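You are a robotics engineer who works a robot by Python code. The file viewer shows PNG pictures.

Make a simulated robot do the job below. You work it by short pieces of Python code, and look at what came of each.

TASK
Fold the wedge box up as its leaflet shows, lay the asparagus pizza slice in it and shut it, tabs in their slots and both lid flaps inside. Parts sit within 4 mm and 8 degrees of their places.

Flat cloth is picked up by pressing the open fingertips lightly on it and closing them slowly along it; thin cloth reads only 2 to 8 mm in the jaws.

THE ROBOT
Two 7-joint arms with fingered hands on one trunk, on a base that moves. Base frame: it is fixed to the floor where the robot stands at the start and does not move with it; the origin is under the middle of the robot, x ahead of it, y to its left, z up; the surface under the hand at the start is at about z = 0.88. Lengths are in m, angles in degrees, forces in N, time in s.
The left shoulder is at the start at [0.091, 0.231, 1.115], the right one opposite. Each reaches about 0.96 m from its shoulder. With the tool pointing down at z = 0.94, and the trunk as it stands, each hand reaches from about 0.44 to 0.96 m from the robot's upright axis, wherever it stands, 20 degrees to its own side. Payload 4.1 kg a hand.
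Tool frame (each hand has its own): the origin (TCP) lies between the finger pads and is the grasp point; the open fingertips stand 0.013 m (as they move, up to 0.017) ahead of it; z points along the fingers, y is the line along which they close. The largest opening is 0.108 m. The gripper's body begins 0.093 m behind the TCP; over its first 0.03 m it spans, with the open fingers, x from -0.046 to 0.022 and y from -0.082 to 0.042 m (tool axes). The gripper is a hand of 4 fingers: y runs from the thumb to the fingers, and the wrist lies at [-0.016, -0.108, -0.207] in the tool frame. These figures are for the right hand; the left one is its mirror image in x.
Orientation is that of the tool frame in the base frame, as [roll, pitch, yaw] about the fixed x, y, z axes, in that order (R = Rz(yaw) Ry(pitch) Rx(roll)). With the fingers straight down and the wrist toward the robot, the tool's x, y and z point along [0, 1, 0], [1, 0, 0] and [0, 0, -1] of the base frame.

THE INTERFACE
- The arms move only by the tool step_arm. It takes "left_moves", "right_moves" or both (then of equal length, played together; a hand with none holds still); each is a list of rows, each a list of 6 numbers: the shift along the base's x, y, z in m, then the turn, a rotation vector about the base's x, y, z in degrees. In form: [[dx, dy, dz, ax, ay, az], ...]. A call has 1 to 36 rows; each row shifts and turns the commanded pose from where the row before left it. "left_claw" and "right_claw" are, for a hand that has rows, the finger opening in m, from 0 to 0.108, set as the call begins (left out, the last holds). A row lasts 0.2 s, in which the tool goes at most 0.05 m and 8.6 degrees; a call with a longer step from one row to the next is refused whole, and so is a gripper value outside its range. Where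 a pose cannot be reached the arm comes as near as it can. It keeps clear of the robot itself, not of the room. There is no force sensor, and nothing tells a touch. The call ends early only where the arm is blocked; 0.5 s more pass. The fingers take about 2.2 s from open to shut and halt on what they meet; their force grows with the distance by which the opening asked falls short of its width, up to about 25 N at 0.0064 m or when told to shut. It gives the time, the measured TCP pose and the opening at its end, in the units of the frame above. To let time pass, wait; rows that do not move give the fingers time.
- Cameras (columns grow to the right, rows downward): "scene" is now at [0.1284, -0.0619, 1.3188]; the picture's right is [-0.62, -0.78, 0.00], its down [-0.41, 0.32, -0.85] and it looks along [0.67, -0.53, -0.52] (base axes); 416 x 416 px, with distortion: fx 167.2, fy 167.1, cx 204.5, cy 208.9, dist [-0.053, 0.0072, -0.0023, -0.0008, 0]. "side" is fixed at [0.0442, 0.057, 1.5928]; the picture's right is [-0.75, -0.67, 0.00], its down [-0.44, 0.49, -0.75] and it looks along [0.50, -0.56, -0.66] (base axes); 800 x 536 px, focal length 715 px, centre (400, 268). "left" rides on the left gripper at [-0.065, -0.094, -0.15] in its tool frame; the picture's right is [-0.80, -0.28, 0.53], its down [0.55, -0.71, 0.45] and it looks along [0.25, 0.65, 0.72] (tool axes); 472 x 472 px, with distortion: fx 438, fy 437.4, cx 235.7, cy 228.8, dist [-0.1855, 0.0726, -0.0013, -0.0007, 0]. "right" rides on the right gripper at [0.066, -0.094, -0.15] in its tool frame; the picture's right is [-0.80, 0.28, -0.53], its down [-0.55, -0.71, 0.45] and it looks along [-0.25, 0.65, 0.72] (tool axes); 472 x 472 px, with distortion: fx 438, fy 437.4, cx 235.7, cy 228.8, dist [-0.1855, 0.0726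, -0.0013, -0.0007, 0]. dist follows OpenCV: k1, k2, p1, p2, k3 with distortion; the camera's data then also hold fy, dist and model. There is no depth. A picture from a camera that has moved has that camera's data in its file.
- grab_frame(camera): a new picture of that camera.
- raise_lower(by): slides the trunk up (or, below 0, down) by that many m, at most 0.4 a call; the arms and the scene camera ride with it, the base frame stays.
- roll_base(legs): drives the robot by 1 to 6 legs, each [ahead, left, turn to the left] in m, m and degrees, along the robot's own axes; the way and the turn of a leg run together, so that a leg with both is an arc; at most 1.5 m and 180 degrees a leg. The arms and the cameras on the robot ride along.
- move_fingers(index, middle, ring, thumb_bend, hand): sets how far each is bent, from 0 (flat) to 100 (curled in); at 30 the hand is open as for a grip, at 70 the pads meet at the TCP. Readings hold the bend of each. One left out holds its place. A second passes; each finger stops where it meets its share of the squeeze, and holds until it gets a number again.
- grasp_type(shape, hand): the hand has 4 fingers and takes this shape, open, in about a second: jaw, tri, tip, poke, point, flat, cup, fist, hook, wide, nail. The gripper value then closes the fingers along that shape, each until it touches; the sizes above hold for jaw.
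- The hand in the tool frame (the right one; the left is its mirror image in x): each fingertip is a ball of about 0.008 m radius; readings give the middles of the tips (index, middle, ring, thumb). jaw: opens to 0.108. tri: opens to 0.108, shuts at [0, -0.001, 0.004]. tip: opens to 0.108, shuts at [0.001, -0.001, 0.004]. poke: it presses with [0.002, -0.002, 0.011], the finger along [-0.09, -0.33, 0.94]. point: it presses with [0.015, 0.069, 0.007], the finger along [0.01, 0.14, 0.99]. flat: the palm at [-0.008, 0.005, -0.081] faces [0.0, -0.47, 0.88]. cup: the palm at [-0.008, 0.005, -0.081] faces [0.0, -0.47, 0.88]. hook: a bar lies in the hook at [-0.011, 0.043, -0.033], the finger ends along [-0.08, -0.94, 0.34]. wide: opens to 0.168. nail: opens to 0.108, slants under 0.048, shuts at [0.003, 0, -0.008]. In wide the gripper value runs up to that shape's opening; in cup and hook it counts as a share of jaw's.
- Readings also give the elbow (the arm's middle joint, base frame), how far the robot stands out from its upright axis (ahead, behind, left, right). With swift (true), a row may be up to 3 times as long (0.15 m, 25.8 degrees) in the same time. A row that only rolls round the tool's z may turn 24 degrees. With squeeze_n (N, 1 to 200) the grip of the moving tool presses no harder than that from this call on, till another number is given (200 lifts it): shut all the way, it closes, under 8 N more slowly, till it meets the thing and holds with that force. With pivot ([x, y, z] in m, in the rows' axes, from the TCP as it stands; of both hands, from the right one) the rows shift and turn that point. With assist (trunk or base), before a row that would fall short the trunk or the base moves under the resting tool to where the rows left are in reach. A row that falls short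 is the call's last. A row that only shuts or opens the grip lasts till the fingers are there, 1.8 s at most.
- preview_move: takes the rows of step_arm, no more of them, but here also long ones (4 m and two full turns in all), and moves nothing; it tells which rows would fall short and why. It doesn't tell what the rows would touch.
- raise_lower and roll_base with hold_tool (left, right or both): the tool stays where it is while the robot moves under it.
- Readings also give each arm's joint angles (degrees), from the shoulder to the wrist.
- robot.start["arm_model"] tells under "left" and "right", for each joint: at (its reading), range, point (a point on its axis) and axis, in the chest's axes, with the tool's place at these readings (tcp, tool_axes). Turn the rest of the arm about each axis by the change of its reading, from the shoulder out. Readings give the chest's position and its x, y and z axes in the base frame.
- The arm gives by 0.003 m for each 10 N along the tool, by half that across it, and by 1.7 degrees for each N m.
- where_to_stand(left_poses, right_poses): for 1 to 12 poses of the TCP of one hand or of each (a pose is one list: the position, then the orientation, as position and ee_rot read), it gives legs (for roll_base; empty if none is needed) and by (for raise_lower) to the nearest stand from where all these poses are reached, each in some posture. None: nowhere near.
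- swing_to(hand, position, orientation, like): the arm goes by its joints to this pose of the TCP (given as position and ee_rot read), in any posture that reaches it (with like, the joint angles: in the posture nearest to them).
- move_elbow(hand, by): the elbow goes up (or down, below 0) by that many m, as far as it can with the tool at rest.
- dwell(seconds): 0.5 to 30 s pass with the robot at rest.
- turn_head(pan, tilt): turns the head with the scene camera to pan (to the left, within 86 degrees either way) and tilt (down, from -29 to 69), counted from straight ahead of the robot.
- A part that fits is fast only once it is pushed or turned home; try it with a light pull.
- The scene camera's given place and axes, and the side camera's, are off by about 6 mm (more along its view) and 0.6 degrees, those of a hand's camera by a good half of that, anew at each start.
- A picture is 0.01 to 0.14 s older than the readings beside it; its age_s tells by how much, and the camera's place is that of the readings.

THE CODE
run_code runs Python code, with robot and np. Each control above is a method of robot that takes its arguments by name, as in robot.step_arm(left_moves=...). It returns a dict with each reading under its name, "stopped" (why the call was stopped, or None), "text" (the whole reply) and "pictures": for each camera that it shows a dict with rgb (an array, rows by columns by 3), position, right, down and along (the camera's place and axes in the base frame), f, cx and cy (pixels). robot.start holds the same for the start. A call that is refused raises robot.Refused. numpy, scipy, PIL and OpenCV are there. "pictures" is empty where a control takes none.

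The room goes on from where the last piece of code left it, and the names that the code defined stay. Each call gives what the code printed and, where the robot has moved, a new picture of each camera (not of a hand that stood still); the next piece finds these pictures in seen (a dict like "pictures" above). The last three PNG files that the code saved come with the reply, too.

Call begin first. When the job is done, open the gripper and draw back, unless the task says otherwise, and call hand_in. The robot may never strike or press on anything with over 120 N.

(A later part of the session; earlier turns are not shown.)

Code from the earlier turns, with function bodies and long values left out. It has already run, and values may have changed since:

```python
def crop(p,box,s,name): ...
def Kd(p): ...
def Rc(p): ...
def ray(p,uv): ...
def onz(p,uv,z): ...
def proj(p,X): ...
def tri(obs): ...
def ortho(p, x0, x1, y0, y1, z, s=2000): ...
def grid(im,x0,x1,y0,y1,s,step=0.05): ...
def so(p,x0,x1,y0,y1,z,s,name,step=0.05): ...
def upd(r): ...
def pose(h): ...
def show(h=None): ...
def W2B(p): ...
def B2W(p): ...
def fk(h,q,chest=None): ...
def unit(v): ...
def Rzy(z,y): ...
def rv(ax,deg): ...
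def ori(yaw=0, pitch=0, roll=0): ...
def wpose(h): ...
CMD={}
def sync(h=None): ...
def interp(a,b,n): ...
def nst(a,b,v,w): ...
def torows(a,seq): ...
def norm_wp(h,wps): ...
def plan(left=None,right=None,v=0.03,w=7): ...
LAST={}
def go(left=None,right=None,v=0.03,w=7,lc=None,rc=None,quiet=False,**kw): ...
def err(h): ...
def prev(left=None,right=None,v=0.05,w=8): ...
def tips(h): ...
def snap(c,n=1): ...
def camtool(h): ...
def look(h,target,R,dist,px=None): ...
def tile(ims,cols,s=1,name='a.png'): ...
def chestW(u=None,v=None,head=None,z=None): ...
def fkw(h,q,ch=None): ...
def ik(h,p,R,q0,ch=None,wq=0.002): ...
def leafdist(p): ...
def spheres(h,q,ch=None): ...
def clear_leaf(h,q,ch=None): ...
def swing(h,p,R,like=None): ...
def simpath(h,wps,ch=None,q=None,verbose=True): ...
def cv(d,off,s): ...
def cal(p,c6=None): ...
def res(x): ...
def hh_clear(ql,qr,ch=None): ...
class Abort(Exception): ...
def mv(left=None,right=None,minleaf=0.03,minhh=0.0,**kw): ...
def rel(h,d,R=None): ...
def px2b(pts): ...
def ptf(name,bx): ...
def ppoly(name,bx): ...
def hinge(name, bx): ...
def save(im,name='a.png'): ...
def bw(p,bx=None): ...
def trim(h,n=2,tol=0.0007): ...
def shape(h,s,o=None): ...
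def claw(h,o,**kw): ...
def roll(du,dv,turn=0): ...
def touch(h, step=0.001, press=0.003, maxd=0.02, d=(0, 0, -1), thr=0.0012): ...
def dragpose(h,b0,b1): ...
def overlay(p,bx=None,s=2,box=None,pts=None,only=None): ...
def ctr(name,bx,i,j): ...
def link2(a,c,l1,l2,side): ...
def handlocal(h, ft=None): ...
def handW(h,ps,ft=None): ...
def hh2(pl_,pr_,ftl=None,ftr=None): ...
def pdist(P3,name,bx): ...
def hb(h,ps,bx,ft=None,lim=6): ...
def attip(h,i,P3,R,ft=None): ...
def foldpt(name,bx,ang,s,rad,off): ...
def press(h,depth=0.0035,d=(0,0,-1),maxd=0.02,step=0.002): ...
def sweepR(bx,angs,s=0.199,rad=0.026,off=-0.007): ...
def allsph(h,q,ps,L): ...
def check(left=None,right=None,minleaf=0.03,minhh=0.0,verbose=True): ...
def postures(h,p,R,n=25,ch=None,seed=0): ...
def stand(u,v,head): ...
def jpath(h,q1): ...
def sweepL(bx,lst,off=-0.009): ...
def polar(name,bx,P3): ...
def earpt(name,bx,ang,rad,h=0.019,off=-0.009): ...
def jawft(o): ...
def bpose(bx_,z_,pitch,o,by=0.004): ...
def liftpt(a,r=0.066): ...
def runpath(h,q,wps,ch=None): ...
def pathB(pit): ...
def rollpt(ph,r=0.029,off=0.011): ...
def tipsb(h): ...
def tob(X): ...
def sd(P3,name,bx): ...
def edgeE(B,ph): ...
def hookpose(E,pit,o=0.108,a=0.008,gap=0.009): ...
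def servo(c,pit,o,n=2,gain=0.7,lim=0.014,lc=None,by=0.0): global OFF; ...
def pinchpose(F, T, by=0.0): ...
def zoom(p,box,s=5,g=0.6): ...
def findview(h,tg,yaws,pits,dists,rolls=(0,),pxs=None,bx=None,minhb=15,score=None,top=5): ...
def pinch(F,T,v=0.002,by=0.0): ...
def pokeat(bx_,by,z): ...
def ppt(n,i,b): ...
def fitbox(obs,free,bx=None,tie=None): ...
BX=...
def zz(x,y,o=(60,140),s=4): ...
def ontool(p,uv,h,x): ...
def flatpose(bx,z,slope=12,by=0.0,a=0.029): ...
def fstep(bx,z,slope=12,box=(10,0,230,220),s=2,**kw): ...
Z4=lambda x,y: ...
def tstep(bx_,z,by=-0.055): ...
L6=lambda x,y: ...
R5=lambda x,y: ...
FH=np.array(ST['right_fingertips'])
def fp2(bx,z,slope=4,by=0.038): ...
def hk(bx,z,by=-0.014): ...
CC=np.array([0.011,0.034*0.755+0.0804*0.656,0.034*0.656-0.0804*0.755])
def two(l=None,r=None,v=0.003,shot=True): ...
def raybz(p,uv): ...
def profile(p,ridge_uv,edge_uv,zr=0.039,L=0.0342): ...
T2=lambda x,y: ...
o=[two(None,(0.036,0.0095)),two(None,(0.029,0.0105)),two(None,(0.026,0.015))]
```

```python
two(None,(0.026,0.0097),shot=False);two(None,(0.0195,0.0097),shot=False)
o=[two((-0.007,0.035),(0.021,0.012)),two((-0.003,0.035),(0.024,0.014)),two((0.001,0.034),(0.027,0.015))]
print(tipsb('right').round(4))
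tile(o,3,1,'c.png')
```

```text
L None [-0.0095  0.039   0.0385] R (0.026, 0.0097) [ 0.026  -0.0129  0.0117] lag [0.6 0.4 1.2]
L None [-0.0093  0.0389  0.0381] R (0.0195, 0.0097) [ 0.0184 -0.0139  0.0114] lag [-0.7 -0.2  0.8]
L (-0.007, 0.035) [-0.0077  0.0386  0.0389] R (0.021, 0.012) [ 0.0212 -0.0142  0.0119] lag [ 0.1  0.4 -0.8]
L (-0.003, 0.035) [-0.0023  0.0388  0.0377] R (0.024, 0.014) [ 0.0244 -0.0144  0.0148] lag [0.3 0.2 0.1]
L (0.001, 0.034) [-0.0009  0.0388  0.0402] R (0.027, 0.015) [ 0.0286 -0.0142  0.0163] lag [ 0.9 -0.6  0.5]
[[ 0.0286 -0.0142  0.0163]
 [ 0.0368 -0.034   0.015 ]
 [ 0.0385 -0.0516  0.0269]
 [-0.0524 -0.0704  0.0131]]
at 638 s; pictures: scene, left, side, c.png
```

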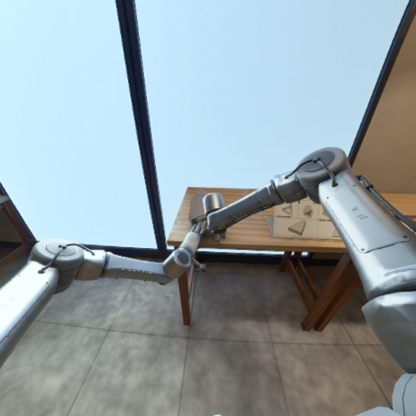

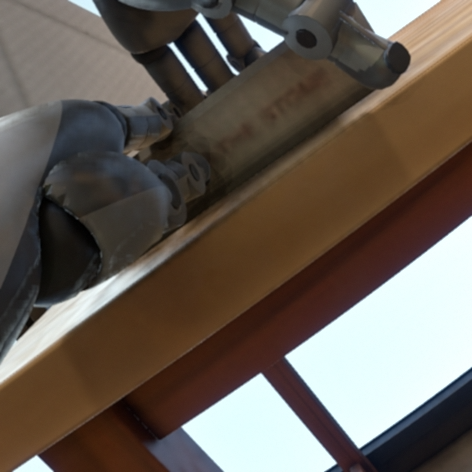

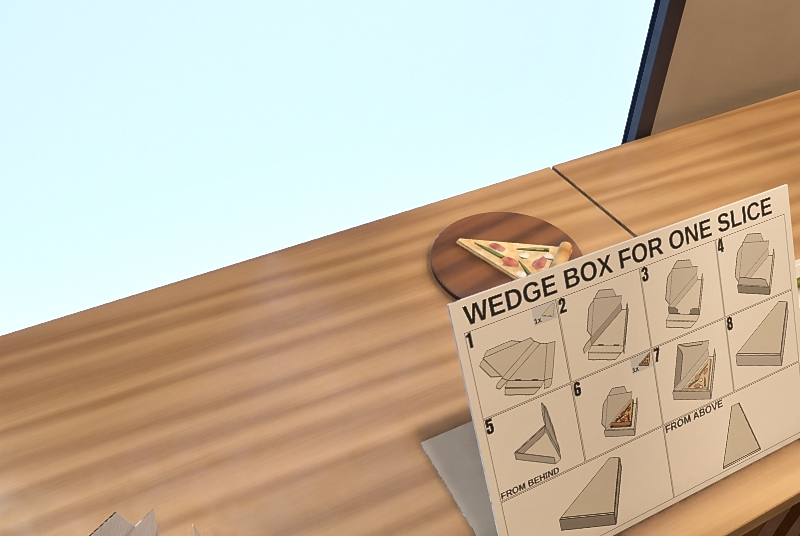

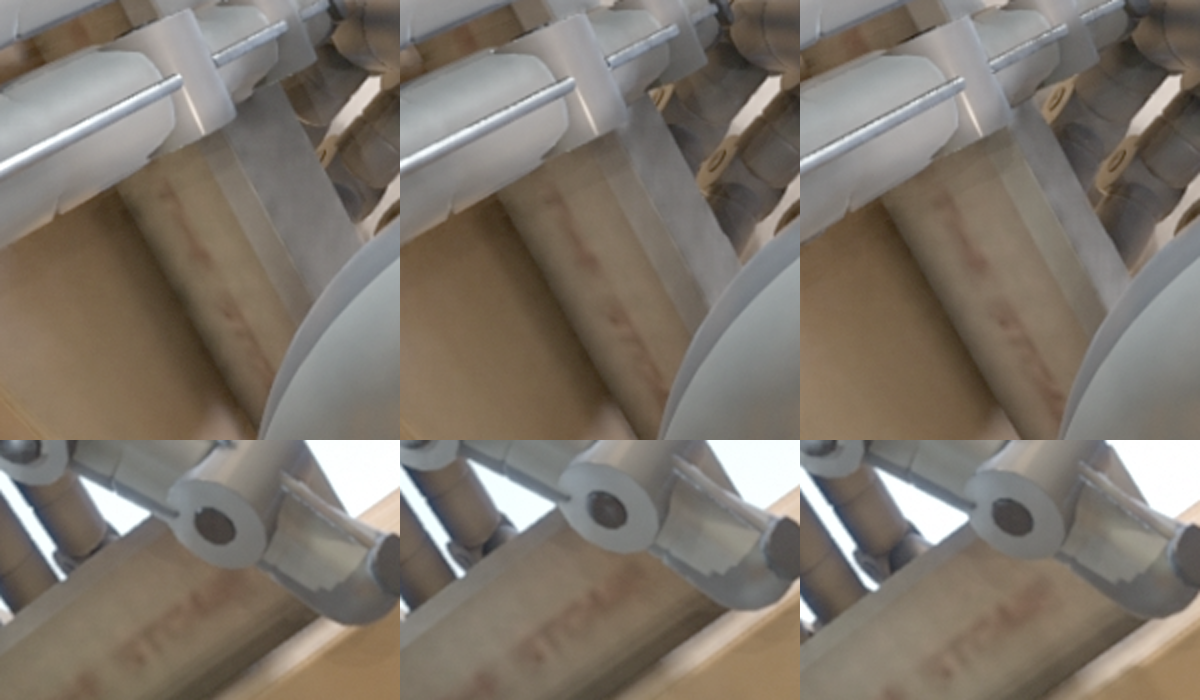

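```python
profile(LAST['pr'],T2(265,230),T2(290,205),0.039)
o=[two((0.002,0.034),(0.030,0.021)),two(None,(0.032,0.026)),two(None,(0.033,0.030))]
tile(o,3,1,'c.png')
```

```text
ridge [0.0009 0.039 ] edge [(array([-0.0199,  0.0664]), -127), (array([0.0296, 0.0208]), 32)]
L (0.002, 0.034) [0.002  0.0393 0.0369] R (0.03, 0.021) [ 0.0313 -0.0135  0.0229] lag [0.7 0.1 1.1]
L None [0.0015 0.0388 0.0385] R (0.032, 0.026) [ 0.0324 -0.0136  0.0255] lag [-0.1  0.2 -1.3]
L None [0.0012 0.039  0.039 ] R (0.033, 0.03) [ 0.0346 -0.0134  0.0294] lag [ 1.   0.2 -1.4]
at 643 s; pictures: scene, right, left, side, c.png
```

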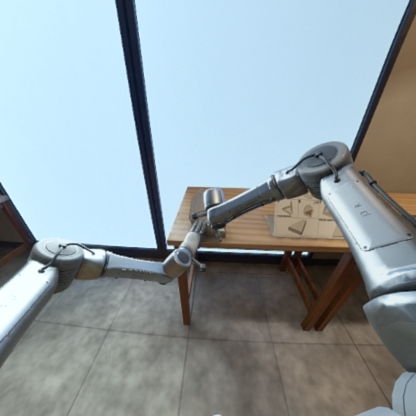

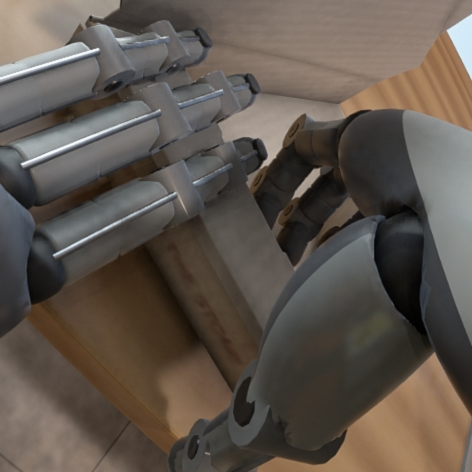

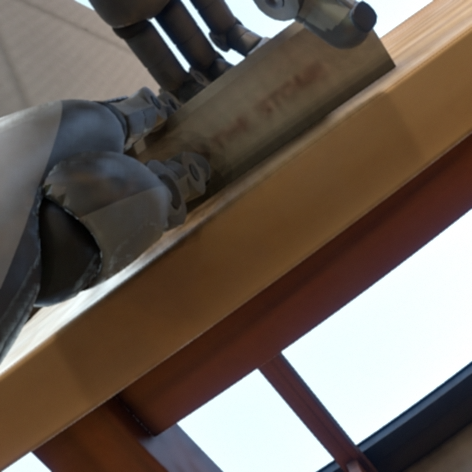

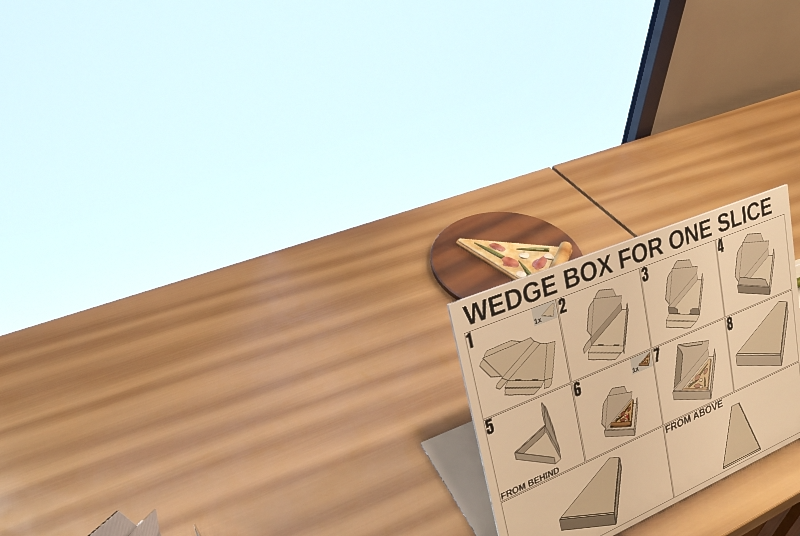

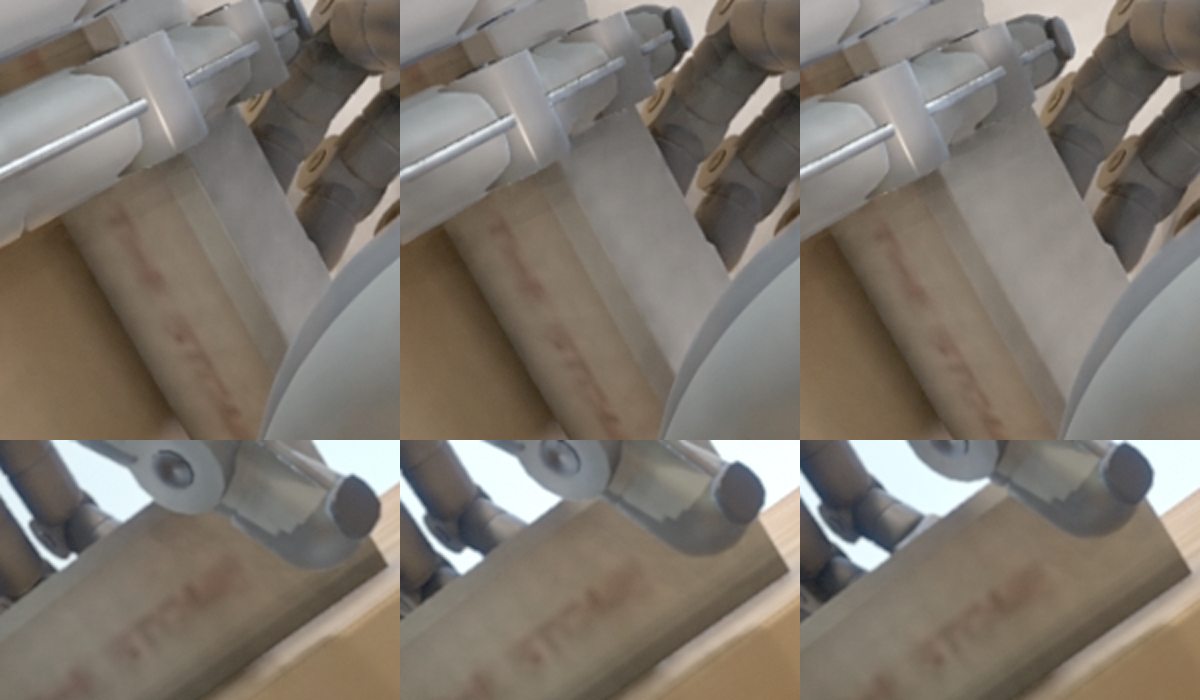

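```python
profile(LAST['pr'],T2(200,275),T2(275,190),0.039)
two((0.002,0.032),(0.033,0.031),shot=False)
o=[two((0.002,0.035),(0.033,0.020))]
two(None,(0.040,0.015),shot=False)
go(right=[hk(0.052,0.016,-0.010),hk(0.054,0.03,-0.010),hk(0.052,0.065,-0.016)],v=0.006,quiet=True)
o.append(two((0.002,0.036),None))
o.append(two((0.001,0.044),None))
tile(o,3,1,'c.png')
```

```text
ridge [-0.     0.039] edge [(array([0.0338, 0.0344]), 8)]
L (0.002, 0.032) [0.0003 0.0384 0.0375] R (0.033, 0.031) [ 0.0338 -0.0119  0.0307] lag [ 0.6  1.8 -1.1]
L (0.002, 0.035) [0.0026 0.0379 0.0417] R (0.033, 0.02) [ 0.0313 -0.0147  0.0186] lag [-1.2  0.4 -1.7]
L None [0.002  0.0372 0.0385] R (0.04, 0.015) [ 0.038  -0.0129  0.0145] lag [-1.1  2.2 -0.8]
L (0.002, 0.036) [0.0019 0.0391 0.0374] R None [ 0.0536 -0.0176  0.0647] lag [ 1.9 -1.2 -0.6]
L (0.001, 0.044) [0.0017 0.0394 0.0452] R None [ 0.0538 -0.0175  0.0645] lag [ 2.1 -1.1 -0.8]
at 653 s; pictures: scene, right, left, side, c.png
```

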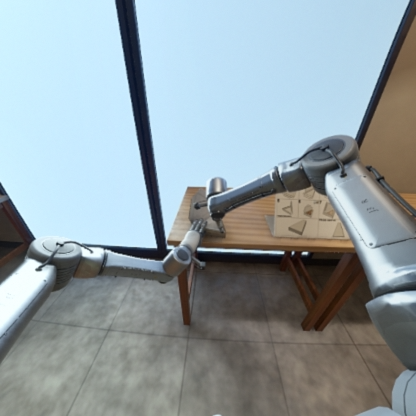

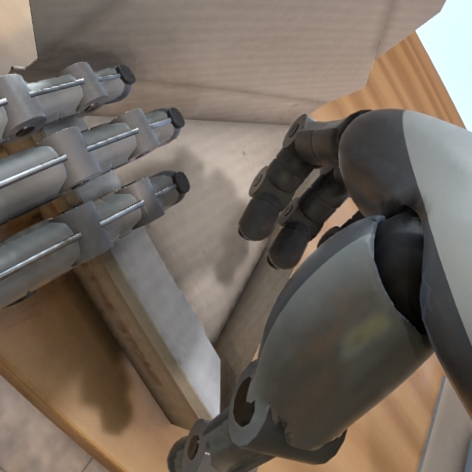

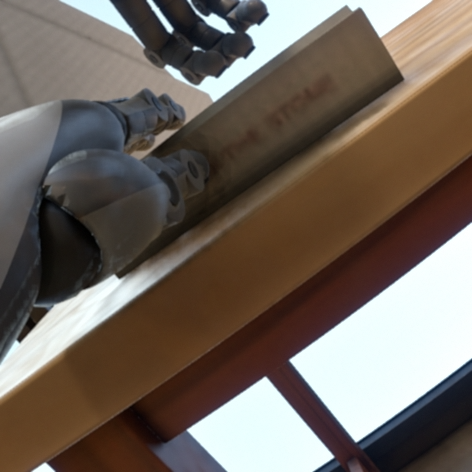

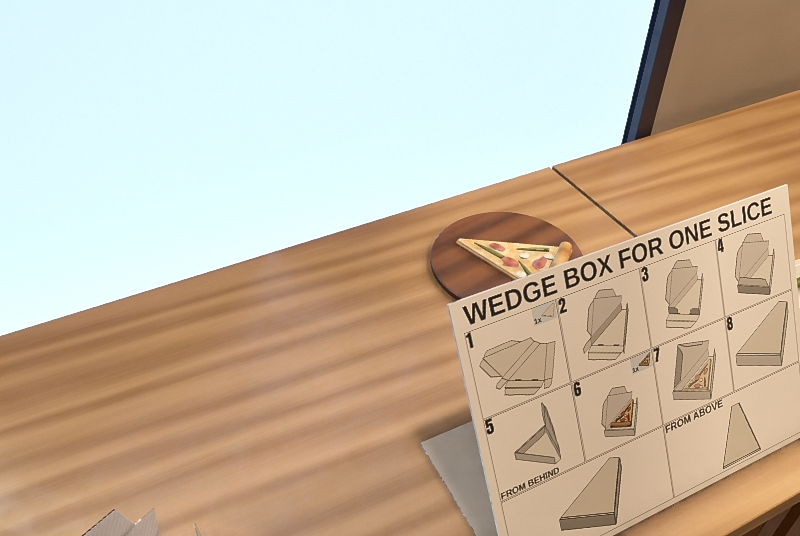

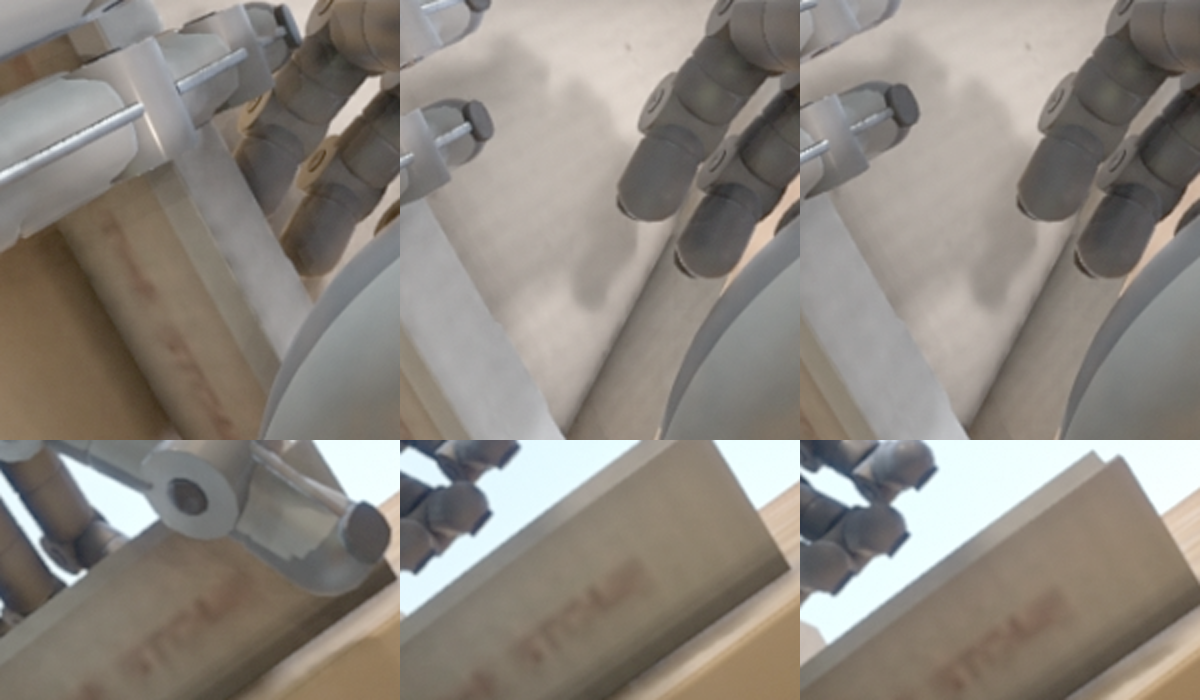

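```python
pl=snap('left',3);pr=snap('right',3)
tile([zoom(pl,(290,0,420,100),5,0.6),zoom(pr,(70,220,250,440),3,0.6)],2,1,'c.png')
profile(pr,(150,315),(175,284),0.0395)
```

```text
ridge [-0.0004  0.0395] edge [(array([0.0287, 0.0215]), 32)]
at 653 s; pictures: c.png
```

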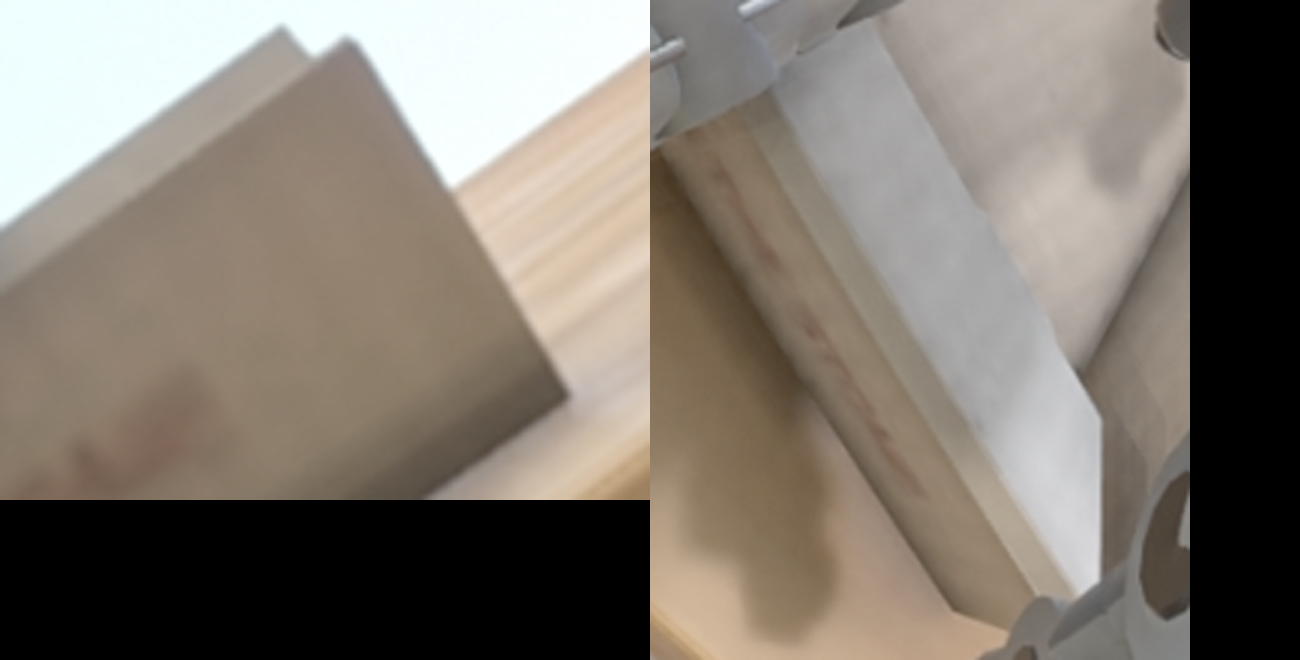

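```python
def fp2(bx,z,slope=3,by=0.038): return flatpose(bx,z,slope,by,0.055)
CC=np.array([0.011,0.055*0.755+0.0804*0.656,0.055*0.656-0.0804*0.755])
print(hb('left',fp2(0.001,0.037),BX,lim=6))
go(left=[fp2(0.0,0.046)],v=0.008,quiet=True)
go(right=[hk(0.052,0.03,-0.012),hk(0.048,0.015,-0.012),hk(0.040,0.0108)],v=0.006,quiet=True)
two((0.0,0.042),(0.029,0.0105),shot=False)
o=[two((0.0005,0.037),(0.029,0.014))]
two((0.0015,0.035),(0.031,0.022),shot=False)
o.append(two((0.002,0.034),(0.033,0.030)))
o.append(two((0.002,0.033),(0.033,0.036)))
tile(o,3,1,'c.png')
```

```text
{'eL': {'f2d': 1, 'f2tip': 3}, 'B': {'f0d': 1, 'f2d': 2, 'f1m': 3}, 'I': {'f0d': -3, 'f2d': -3, 'f0tip': 0}}
L (0.0, 0.042) [0.0008 0.0401 0.042 ] R (0.029, 0.0105) [ 0.0305 -0.0136  0.0119] lag [2.2 0.9 1.1]
L (0.0005, 0.037) [0.0026 0.0388 0.0382] R (0.029, 0.014) [ 0.0283 -0.0143  0.0144] lag [-0.1  0.6  0.1]
L (0.0015, 0.035) [0.0012 0.0394 0.0387] R (0.031, 0.022) [ 0.0324 -0.0143  0.0233] lag [ 1.  -0.4  0.2]
L (0.002, 0.034) [0.0018 0.0394 0.0382] R (0.033, 0.03) [ 0.0337 -0.0124  0.0308] lag [ 0.7  1.7 -0.4]
L (0.002, 0.033) [0.0012 0.0394 0.0383] R (0.033, 0.036) [ 0.0346 -0.0138  0.0361] lag [ 1.3  0.1 -1.1]
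at 664 s; pictures: scene, right, left, side, c.png
```

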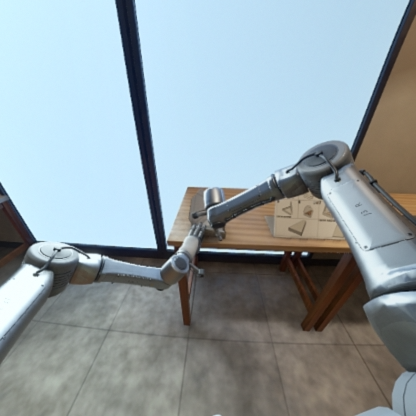

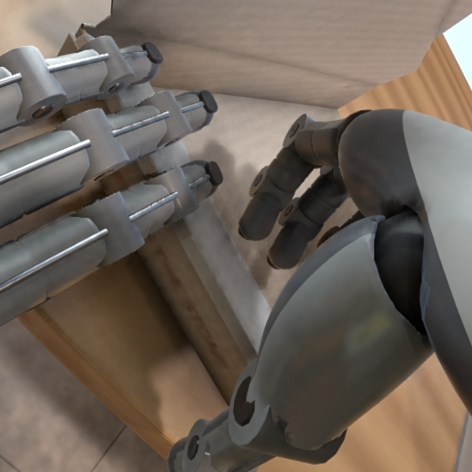

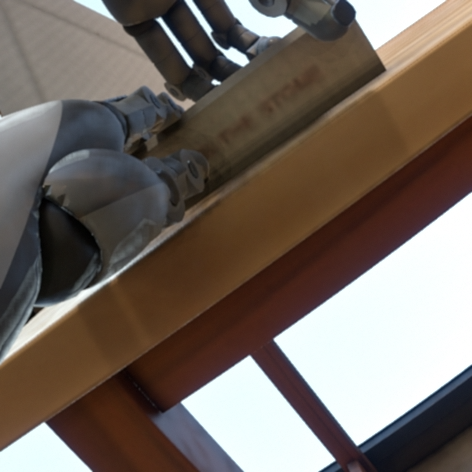

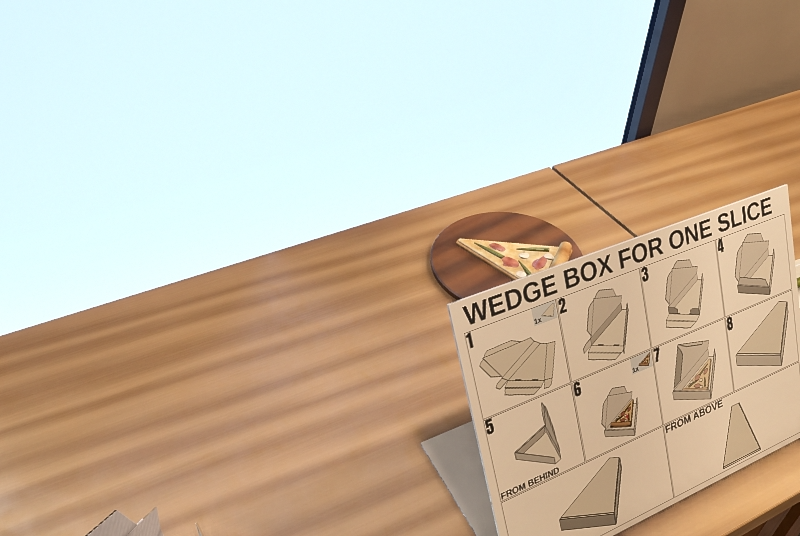

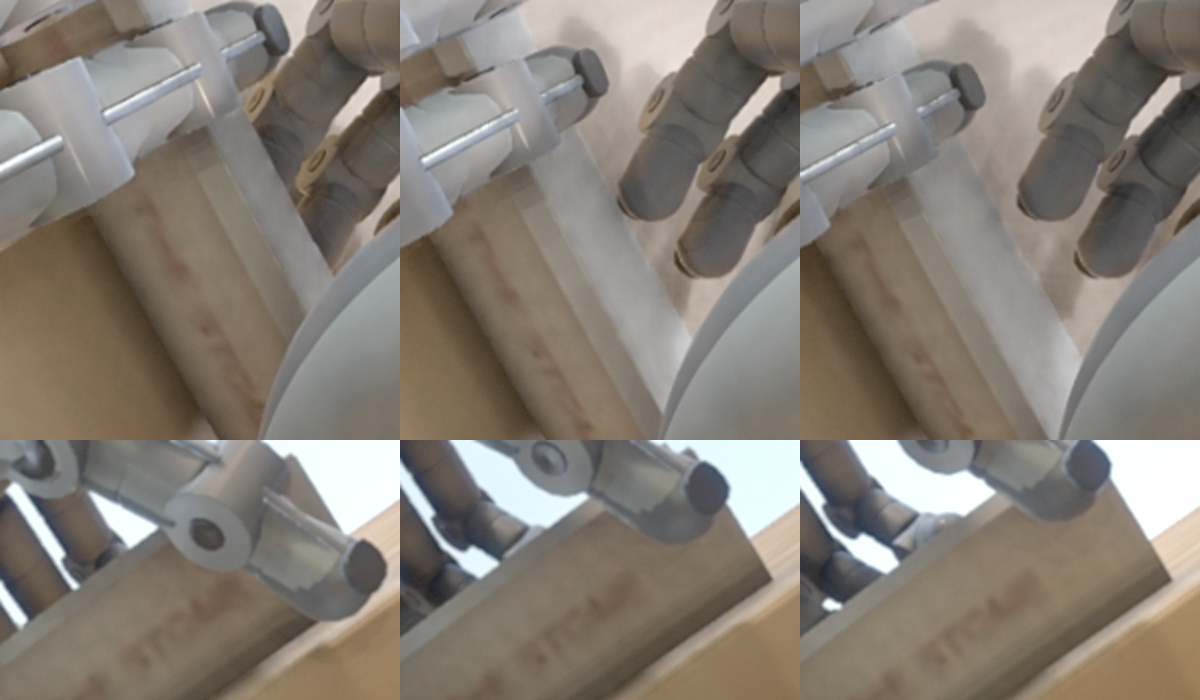

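```python
p=LAST['pr'];profile(p,T2(185,310),T2(228,285),0.039)
print(tob(np.array(onz(cal(p),T2(70,340),BX['z']-0.0015)).reshape(3)))
Rh=ori(BX['yaw']+31,-7,-13)
for P in ((0.048,0.0105),(0.022,0.0105),(0.028,0.03),(0.027,0.043)): print(hh2(fp2(0.001,0.038),hk(*P)),hb('right',hk(*P),dict(BX,B=86,s=50,I=76),lim=5))
ps=hk(0.022,0.0105);print(tob(ps[0]+ps[1].apply(FH)).round(4))
```

```text
ridge [-0.0012  0.039 ] edge [(array([-0.0159,  0.07  ]), -115), (array([0.0275, 0.0205]), 33)]
[-0.0024 -0.0246 -0.0015]
(30, 'f0tip', 'palm') {'base': {'f1tip': 2, 'f1m': 2, 'f1d': 2}, 'table': {'ttip': 2}}
(11, 'f0tip', 'f0p') {'base': {'f1tip': 2, 'f1m': 2, 'f1d': 2}, 'I': {'f2tip': -2, 'f0m': 1, 'f0d': 2}, 'table': {'f1tip': 3}}
(22, 'f0tip', 'f0tip') {'I': {'f0tip': -1, 'f0d': 2, 'f1tip': 3}}
(19, 'f0tip', 'f0tip') {}
[[ 0.022  -0.014   0.0105]
 [ 0.0328 -0.0316  0.0106]
 [ 0.0376 -0.0493  0.0219]
 [-0.0492 -0.081   0.0078]]
at 664 s; pictures: none, as the robot has not moved
```

```python
two((0.002,0.039),None,shot=False)
go(right=[hk(0.046,0.036,-0.012),hk(0.046,0.016,-0.012),hk(0.040,0.0108)],v=0.006,w=3,quiet=True)
two(None,(0.0235,0.0105),shot=False)
o=[two((0.002,0.037),(0.0245,0.016))]
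o.append(two((0.0025,0.035),(0.028,0.024)))
o.append(two((0.003,0.034),(0.029,0.031)))
tile(o,3,1,'c.png')
```

```text
L (0.002, 0.039) [0.0019 0.0389 0.0401] R None [ 0.0347 -0.0138  0.0363] lag [ 1.4  0.1 -0.9]
L None [0.0022 0.0392 0.0397] R (0.0235, 0.0105) [ 0.0243 -0.0149  0.0111] lag [ 1.2 -0.   0.3]
L (0.002, 0.037) [0.0023 0.0393 0.0391] R (0.0245, 0.016) [ 0.0261 -0.0159  0.0158] lag [ 1.7 -1.3 -0.4]
L (0.0025, 0.035) [0.0024 0.0396 0.0384] R (0.028, 0.024) [ 0.0307 -0.0139  0.0238] lag [ 2.  -0.2 -0.5]
L (0.003, 0.034) [0.0024 0.0395 0.0388] R (0.029, 0.031) [ 0.0313 -0.0132  0.0318] lag [1.8 0.6 0.5]
at 675 s; pictures: scene, right, left, side, c.png
```

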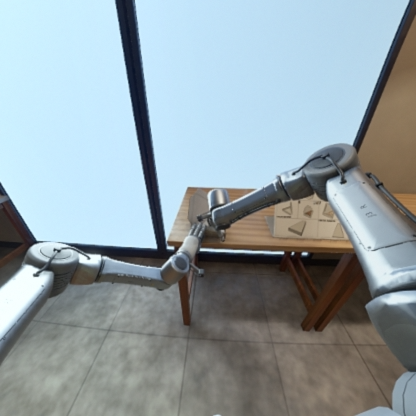

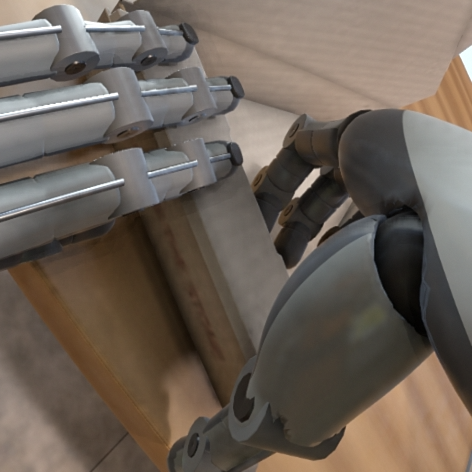

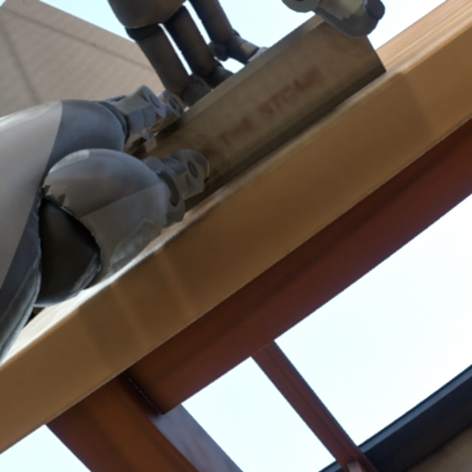

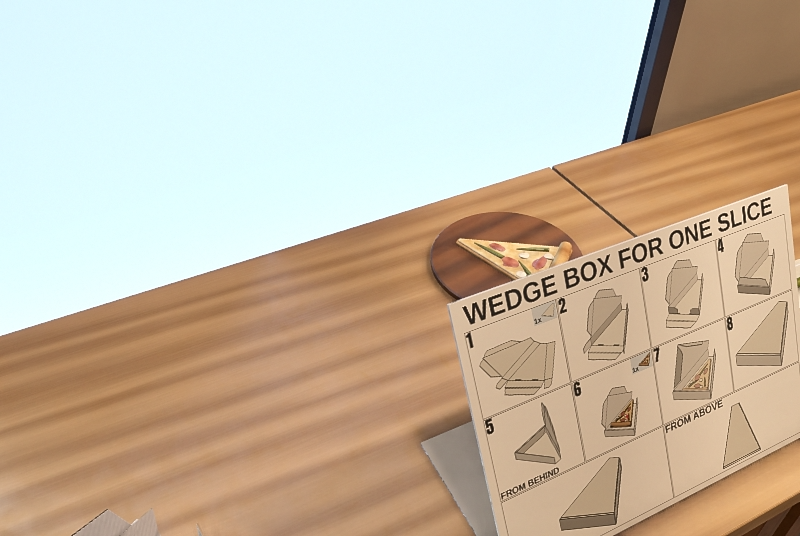

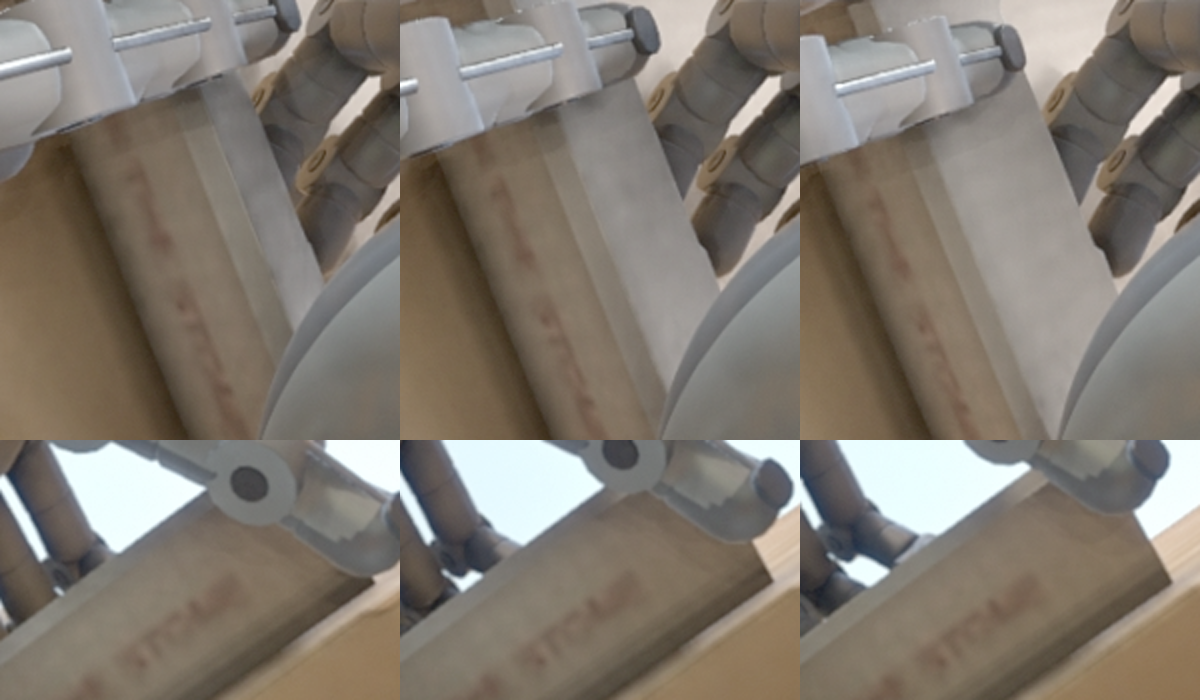

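```python
profile(LAST['pr'],T2(185,270),T2(272,180),0.039)
o=[two((0.003,0.033),(0.027,0.036))]
o.append(two((0.003,0.033),(0.026,0.041)))
o.append(two((0.003,0.033),(0.025,0.046)))
tile(o,3,1,'c.png')
```

```text
ridge [-0.0024  0.039 ] edge [(array([0.0316, 0.0364]), 4)]
L (0.003, 0.033) [0.0012 0.0393 0.0384] R (0.027, 0.036) [ 0.031  -0.0125  0.0336] lag [ 3.2  0.5 -1.1]
L (0.003, 0.033) [0.0015 0.0394 0.0396] R (0.026, 0.041) [ 0.0291 -0.0142  0.0382] lag [ 1.9 -1.  -1.4]
L (0.003, 0.033) [0.0007 0.039  0.0414] R (0.025, 0.046) [ 0.0282 -0.0127  0.0436] lag [ 0.7 -0.6 -1.1]
at 679 s; pictures: scene, right, left, side, c.png
```

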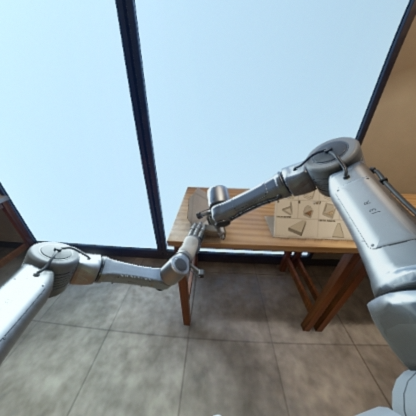

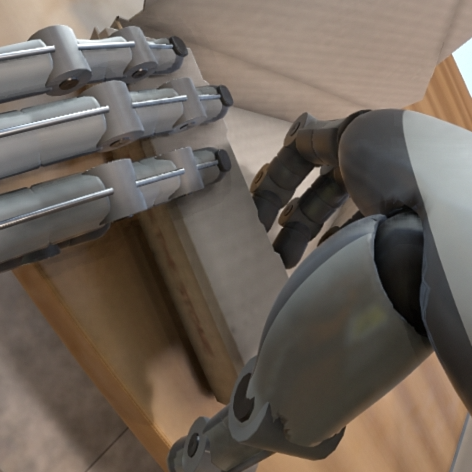

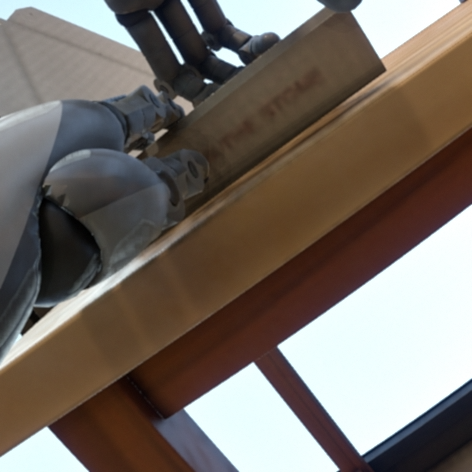

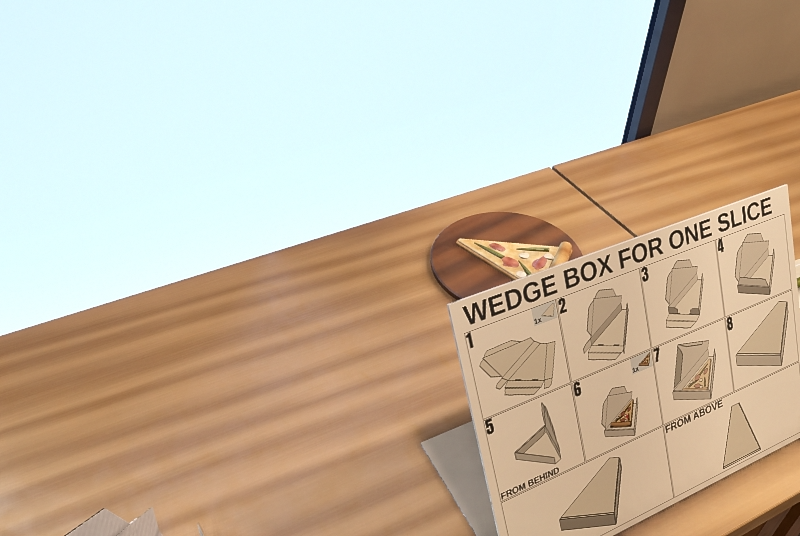

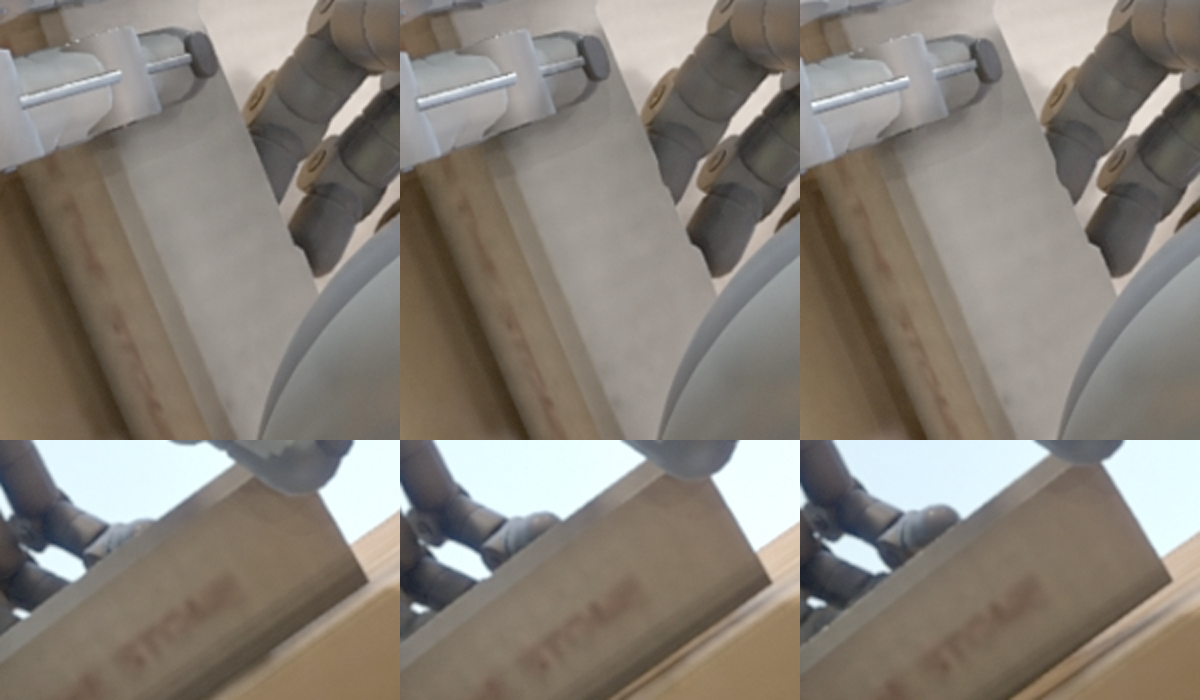

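```python
two((0.002,0.034),(0.028,0.032),shot=False);two((0.002,0.036),(0.026,0.022),shot=False);two(None,(0.0235,0.013),shot=False)
two((0.001,0.045),None,shot=False);two((-0.02,0.046),None,shot=False)
pl=snap('left',3);pr=snap('right',3)
tile([overlay(pr,BX,1.4,only=['base','B','s']),overlay(pl,BX,1.4,only=['B','s'])],2,1,'c.png')
```

```text
L (0.002, 0.034) [0.0011 0.0377 0.0387] R (0.028, 0.032) [ 0.0303 -0.0148  0.0315] lag [ 1.9 -1.2 -0.8]
L (0.002, 0.036) [0.0008 0.0395 0.0404] R (0.026, 0.022) [ 0.0265 -0.0124  0.0233] lag [0.6 1.5 0.8]
L None [0.0018 0.0384 0.0403] R (0.0235, 0.013) [ 0.0243 -0.014   0.0127] lag [ 0.6 -0.1 -0.8]
L (0.001, 0.045) [0.0009 0.0386 0.0452] R None [ 0.0246 -0.0139  0.0126] lag [ 0.9 -0.  -0.8]
L (-0.02, 0.046) [-0.0185  0.0375  0.0457] R None [ 0.0263 -0.0137  0.0127] lag [ 2.6 -0.3 -0.7]
at 689 s; pictures: scene, right, left, side, c.png
```

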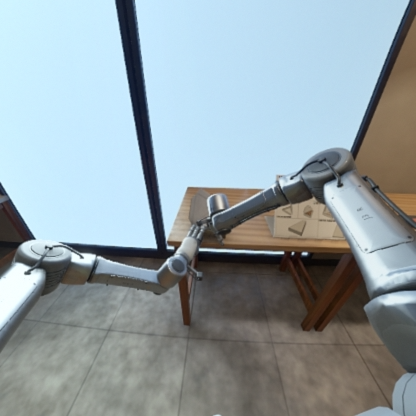

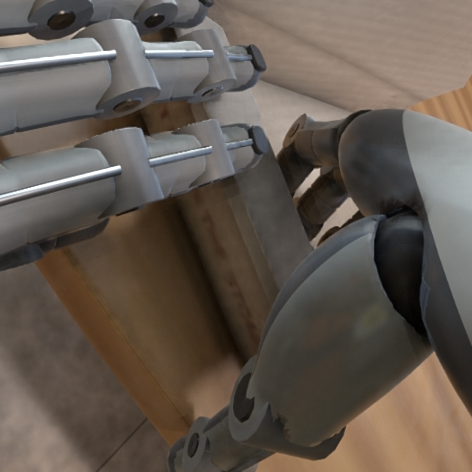

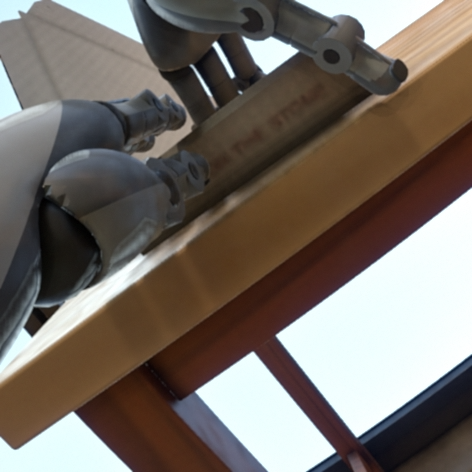

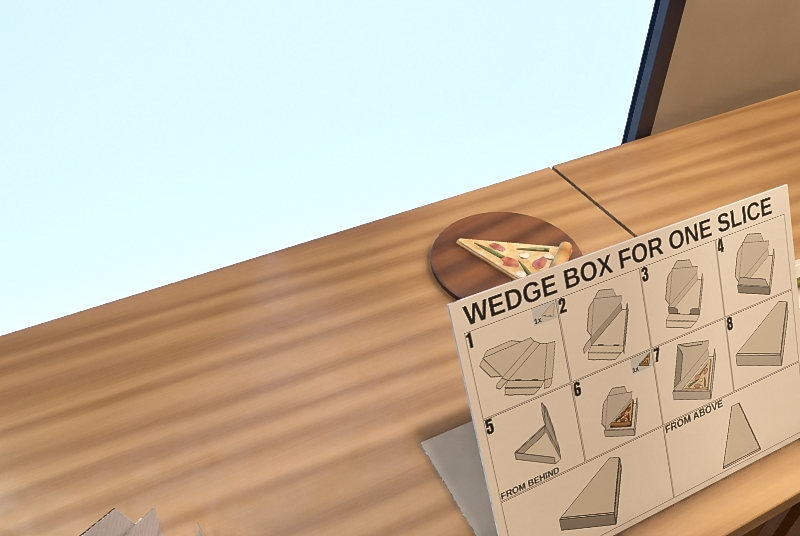

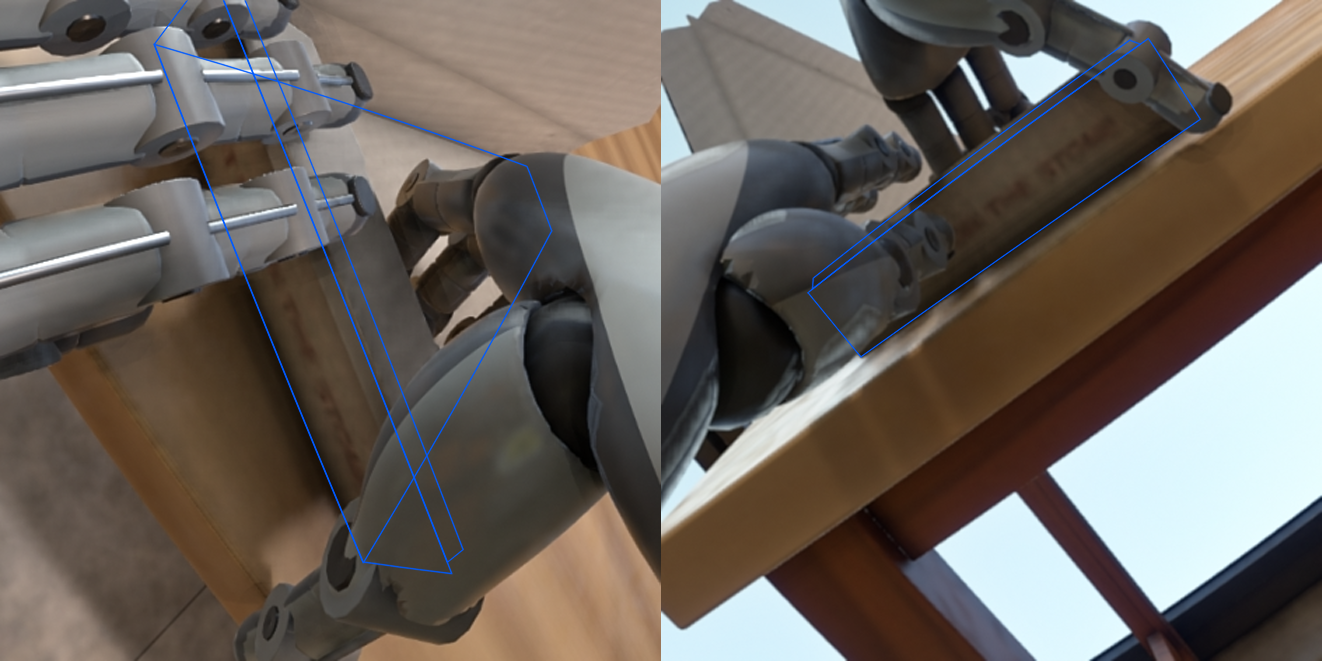

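```python
profile(pr,(255,228),(297,210),0.0395);print(tob(np.array(onz(cal(pr),(207,265),BX['z']-0.0015)).reshape(3)))
print(tipsb('left').round(4),tipsb('right').round(4))
save(overlay(pr,None,4,(160,0,360,330),pts=np.vstack([tips('left')[:3],tips('right')[:3]])),'c.png')
```

```text
ridge [-0.0031  0.0395] edge [(array([0.0305, 0.0331]), 11)]
[ 0.0035 -0.0222 -0.0015]
[[-0.0121  0.0137  0.0526]
 [-0.0008  0.0377  0.0548]
 [-0.0112  0.0615  0.0538]
 [-0.0542  0.0122  0.0247]] [[ 0.0263 -0.0137  0.0127]
 [ 0.0375 -0.0318  0.0115]
 [ 0.0417 -0.0489  0.0234]
 [-0.0446 -0.0796  0.0099]]
at 689 s; pictures: c.png
```

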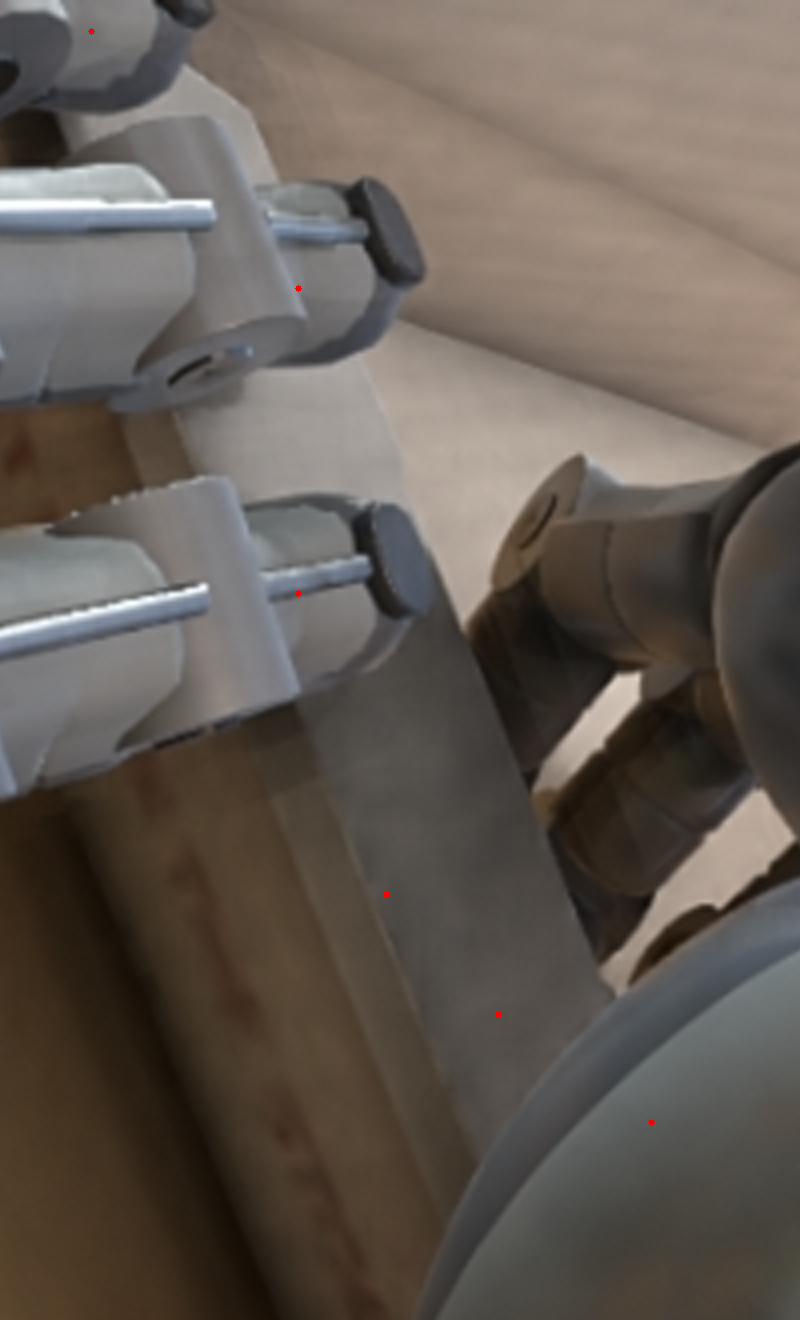

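```python
c=bw([0.005,0,0]);BX.update(u=float(c[0]),v=float(c[1]))
FLAT=np.array([[-0.0126,0.1042,-0.0272],[0.012,0.1155,-0.0213],[0.0348,0.1047,-0.0259],[-0.0132,0.053,-0.03]])
def fp2(bx,z,by=0.024,pit=36): return attip('left',1,bw((bx,by,z)),ori(BX['yaw'],pit),FLAT)
CC=FLAT[1]
print(hb('left',fp2(0.006,0.046),dict(BX,B=88,s=50,I=35),lim=5))
two((-0.004,0.051),(0.022,0.018),shot=False)
o=[two((-0.004,0.045),(0.022,0.021))]
o.append(two((0.001,0.0445),(0.026,0.026)))
o.append(two((0.006,0.044),(0.029,0.031)))
tile(o,3,1,'c.png')
```

```text
{'B': {'f0tip': 0, 'f2tip': 1, 'f1d': 1}, 'I': {'f1tip': -3, 'f1d': -1, 'f2tip': 1}}
L (-0.004, 0.051) [-0.0044  0.0235  0.0522] R (0.022, 0.018) [ 0.025  -0.013   0.0183] lag [ 2.9  0.4 -0.1]
L (-0.004, 0.045) [-0.0037  0.0239  0.0492] R (0.022, 0.021) [ 0.0237 -0.0136  0.021 ] lag [ 1.6  0.  -0.4]
L (0.001, 0.0445) [0.0004 0.0235 0.0488] R (0.026, 0.026) [ 0.0285 -0.014   0.0264] lag [ 2.3 -0.6 -0. ]
L (0.006, 0.044) [0.0052 0.0244 0.0492] R (0.029, 0.031) [ 0.0322 -0.0124  0.0304] lag [ 2.   1.1 -0.7]
at 695 s; pictures: scene, right, left, side, c.png
```

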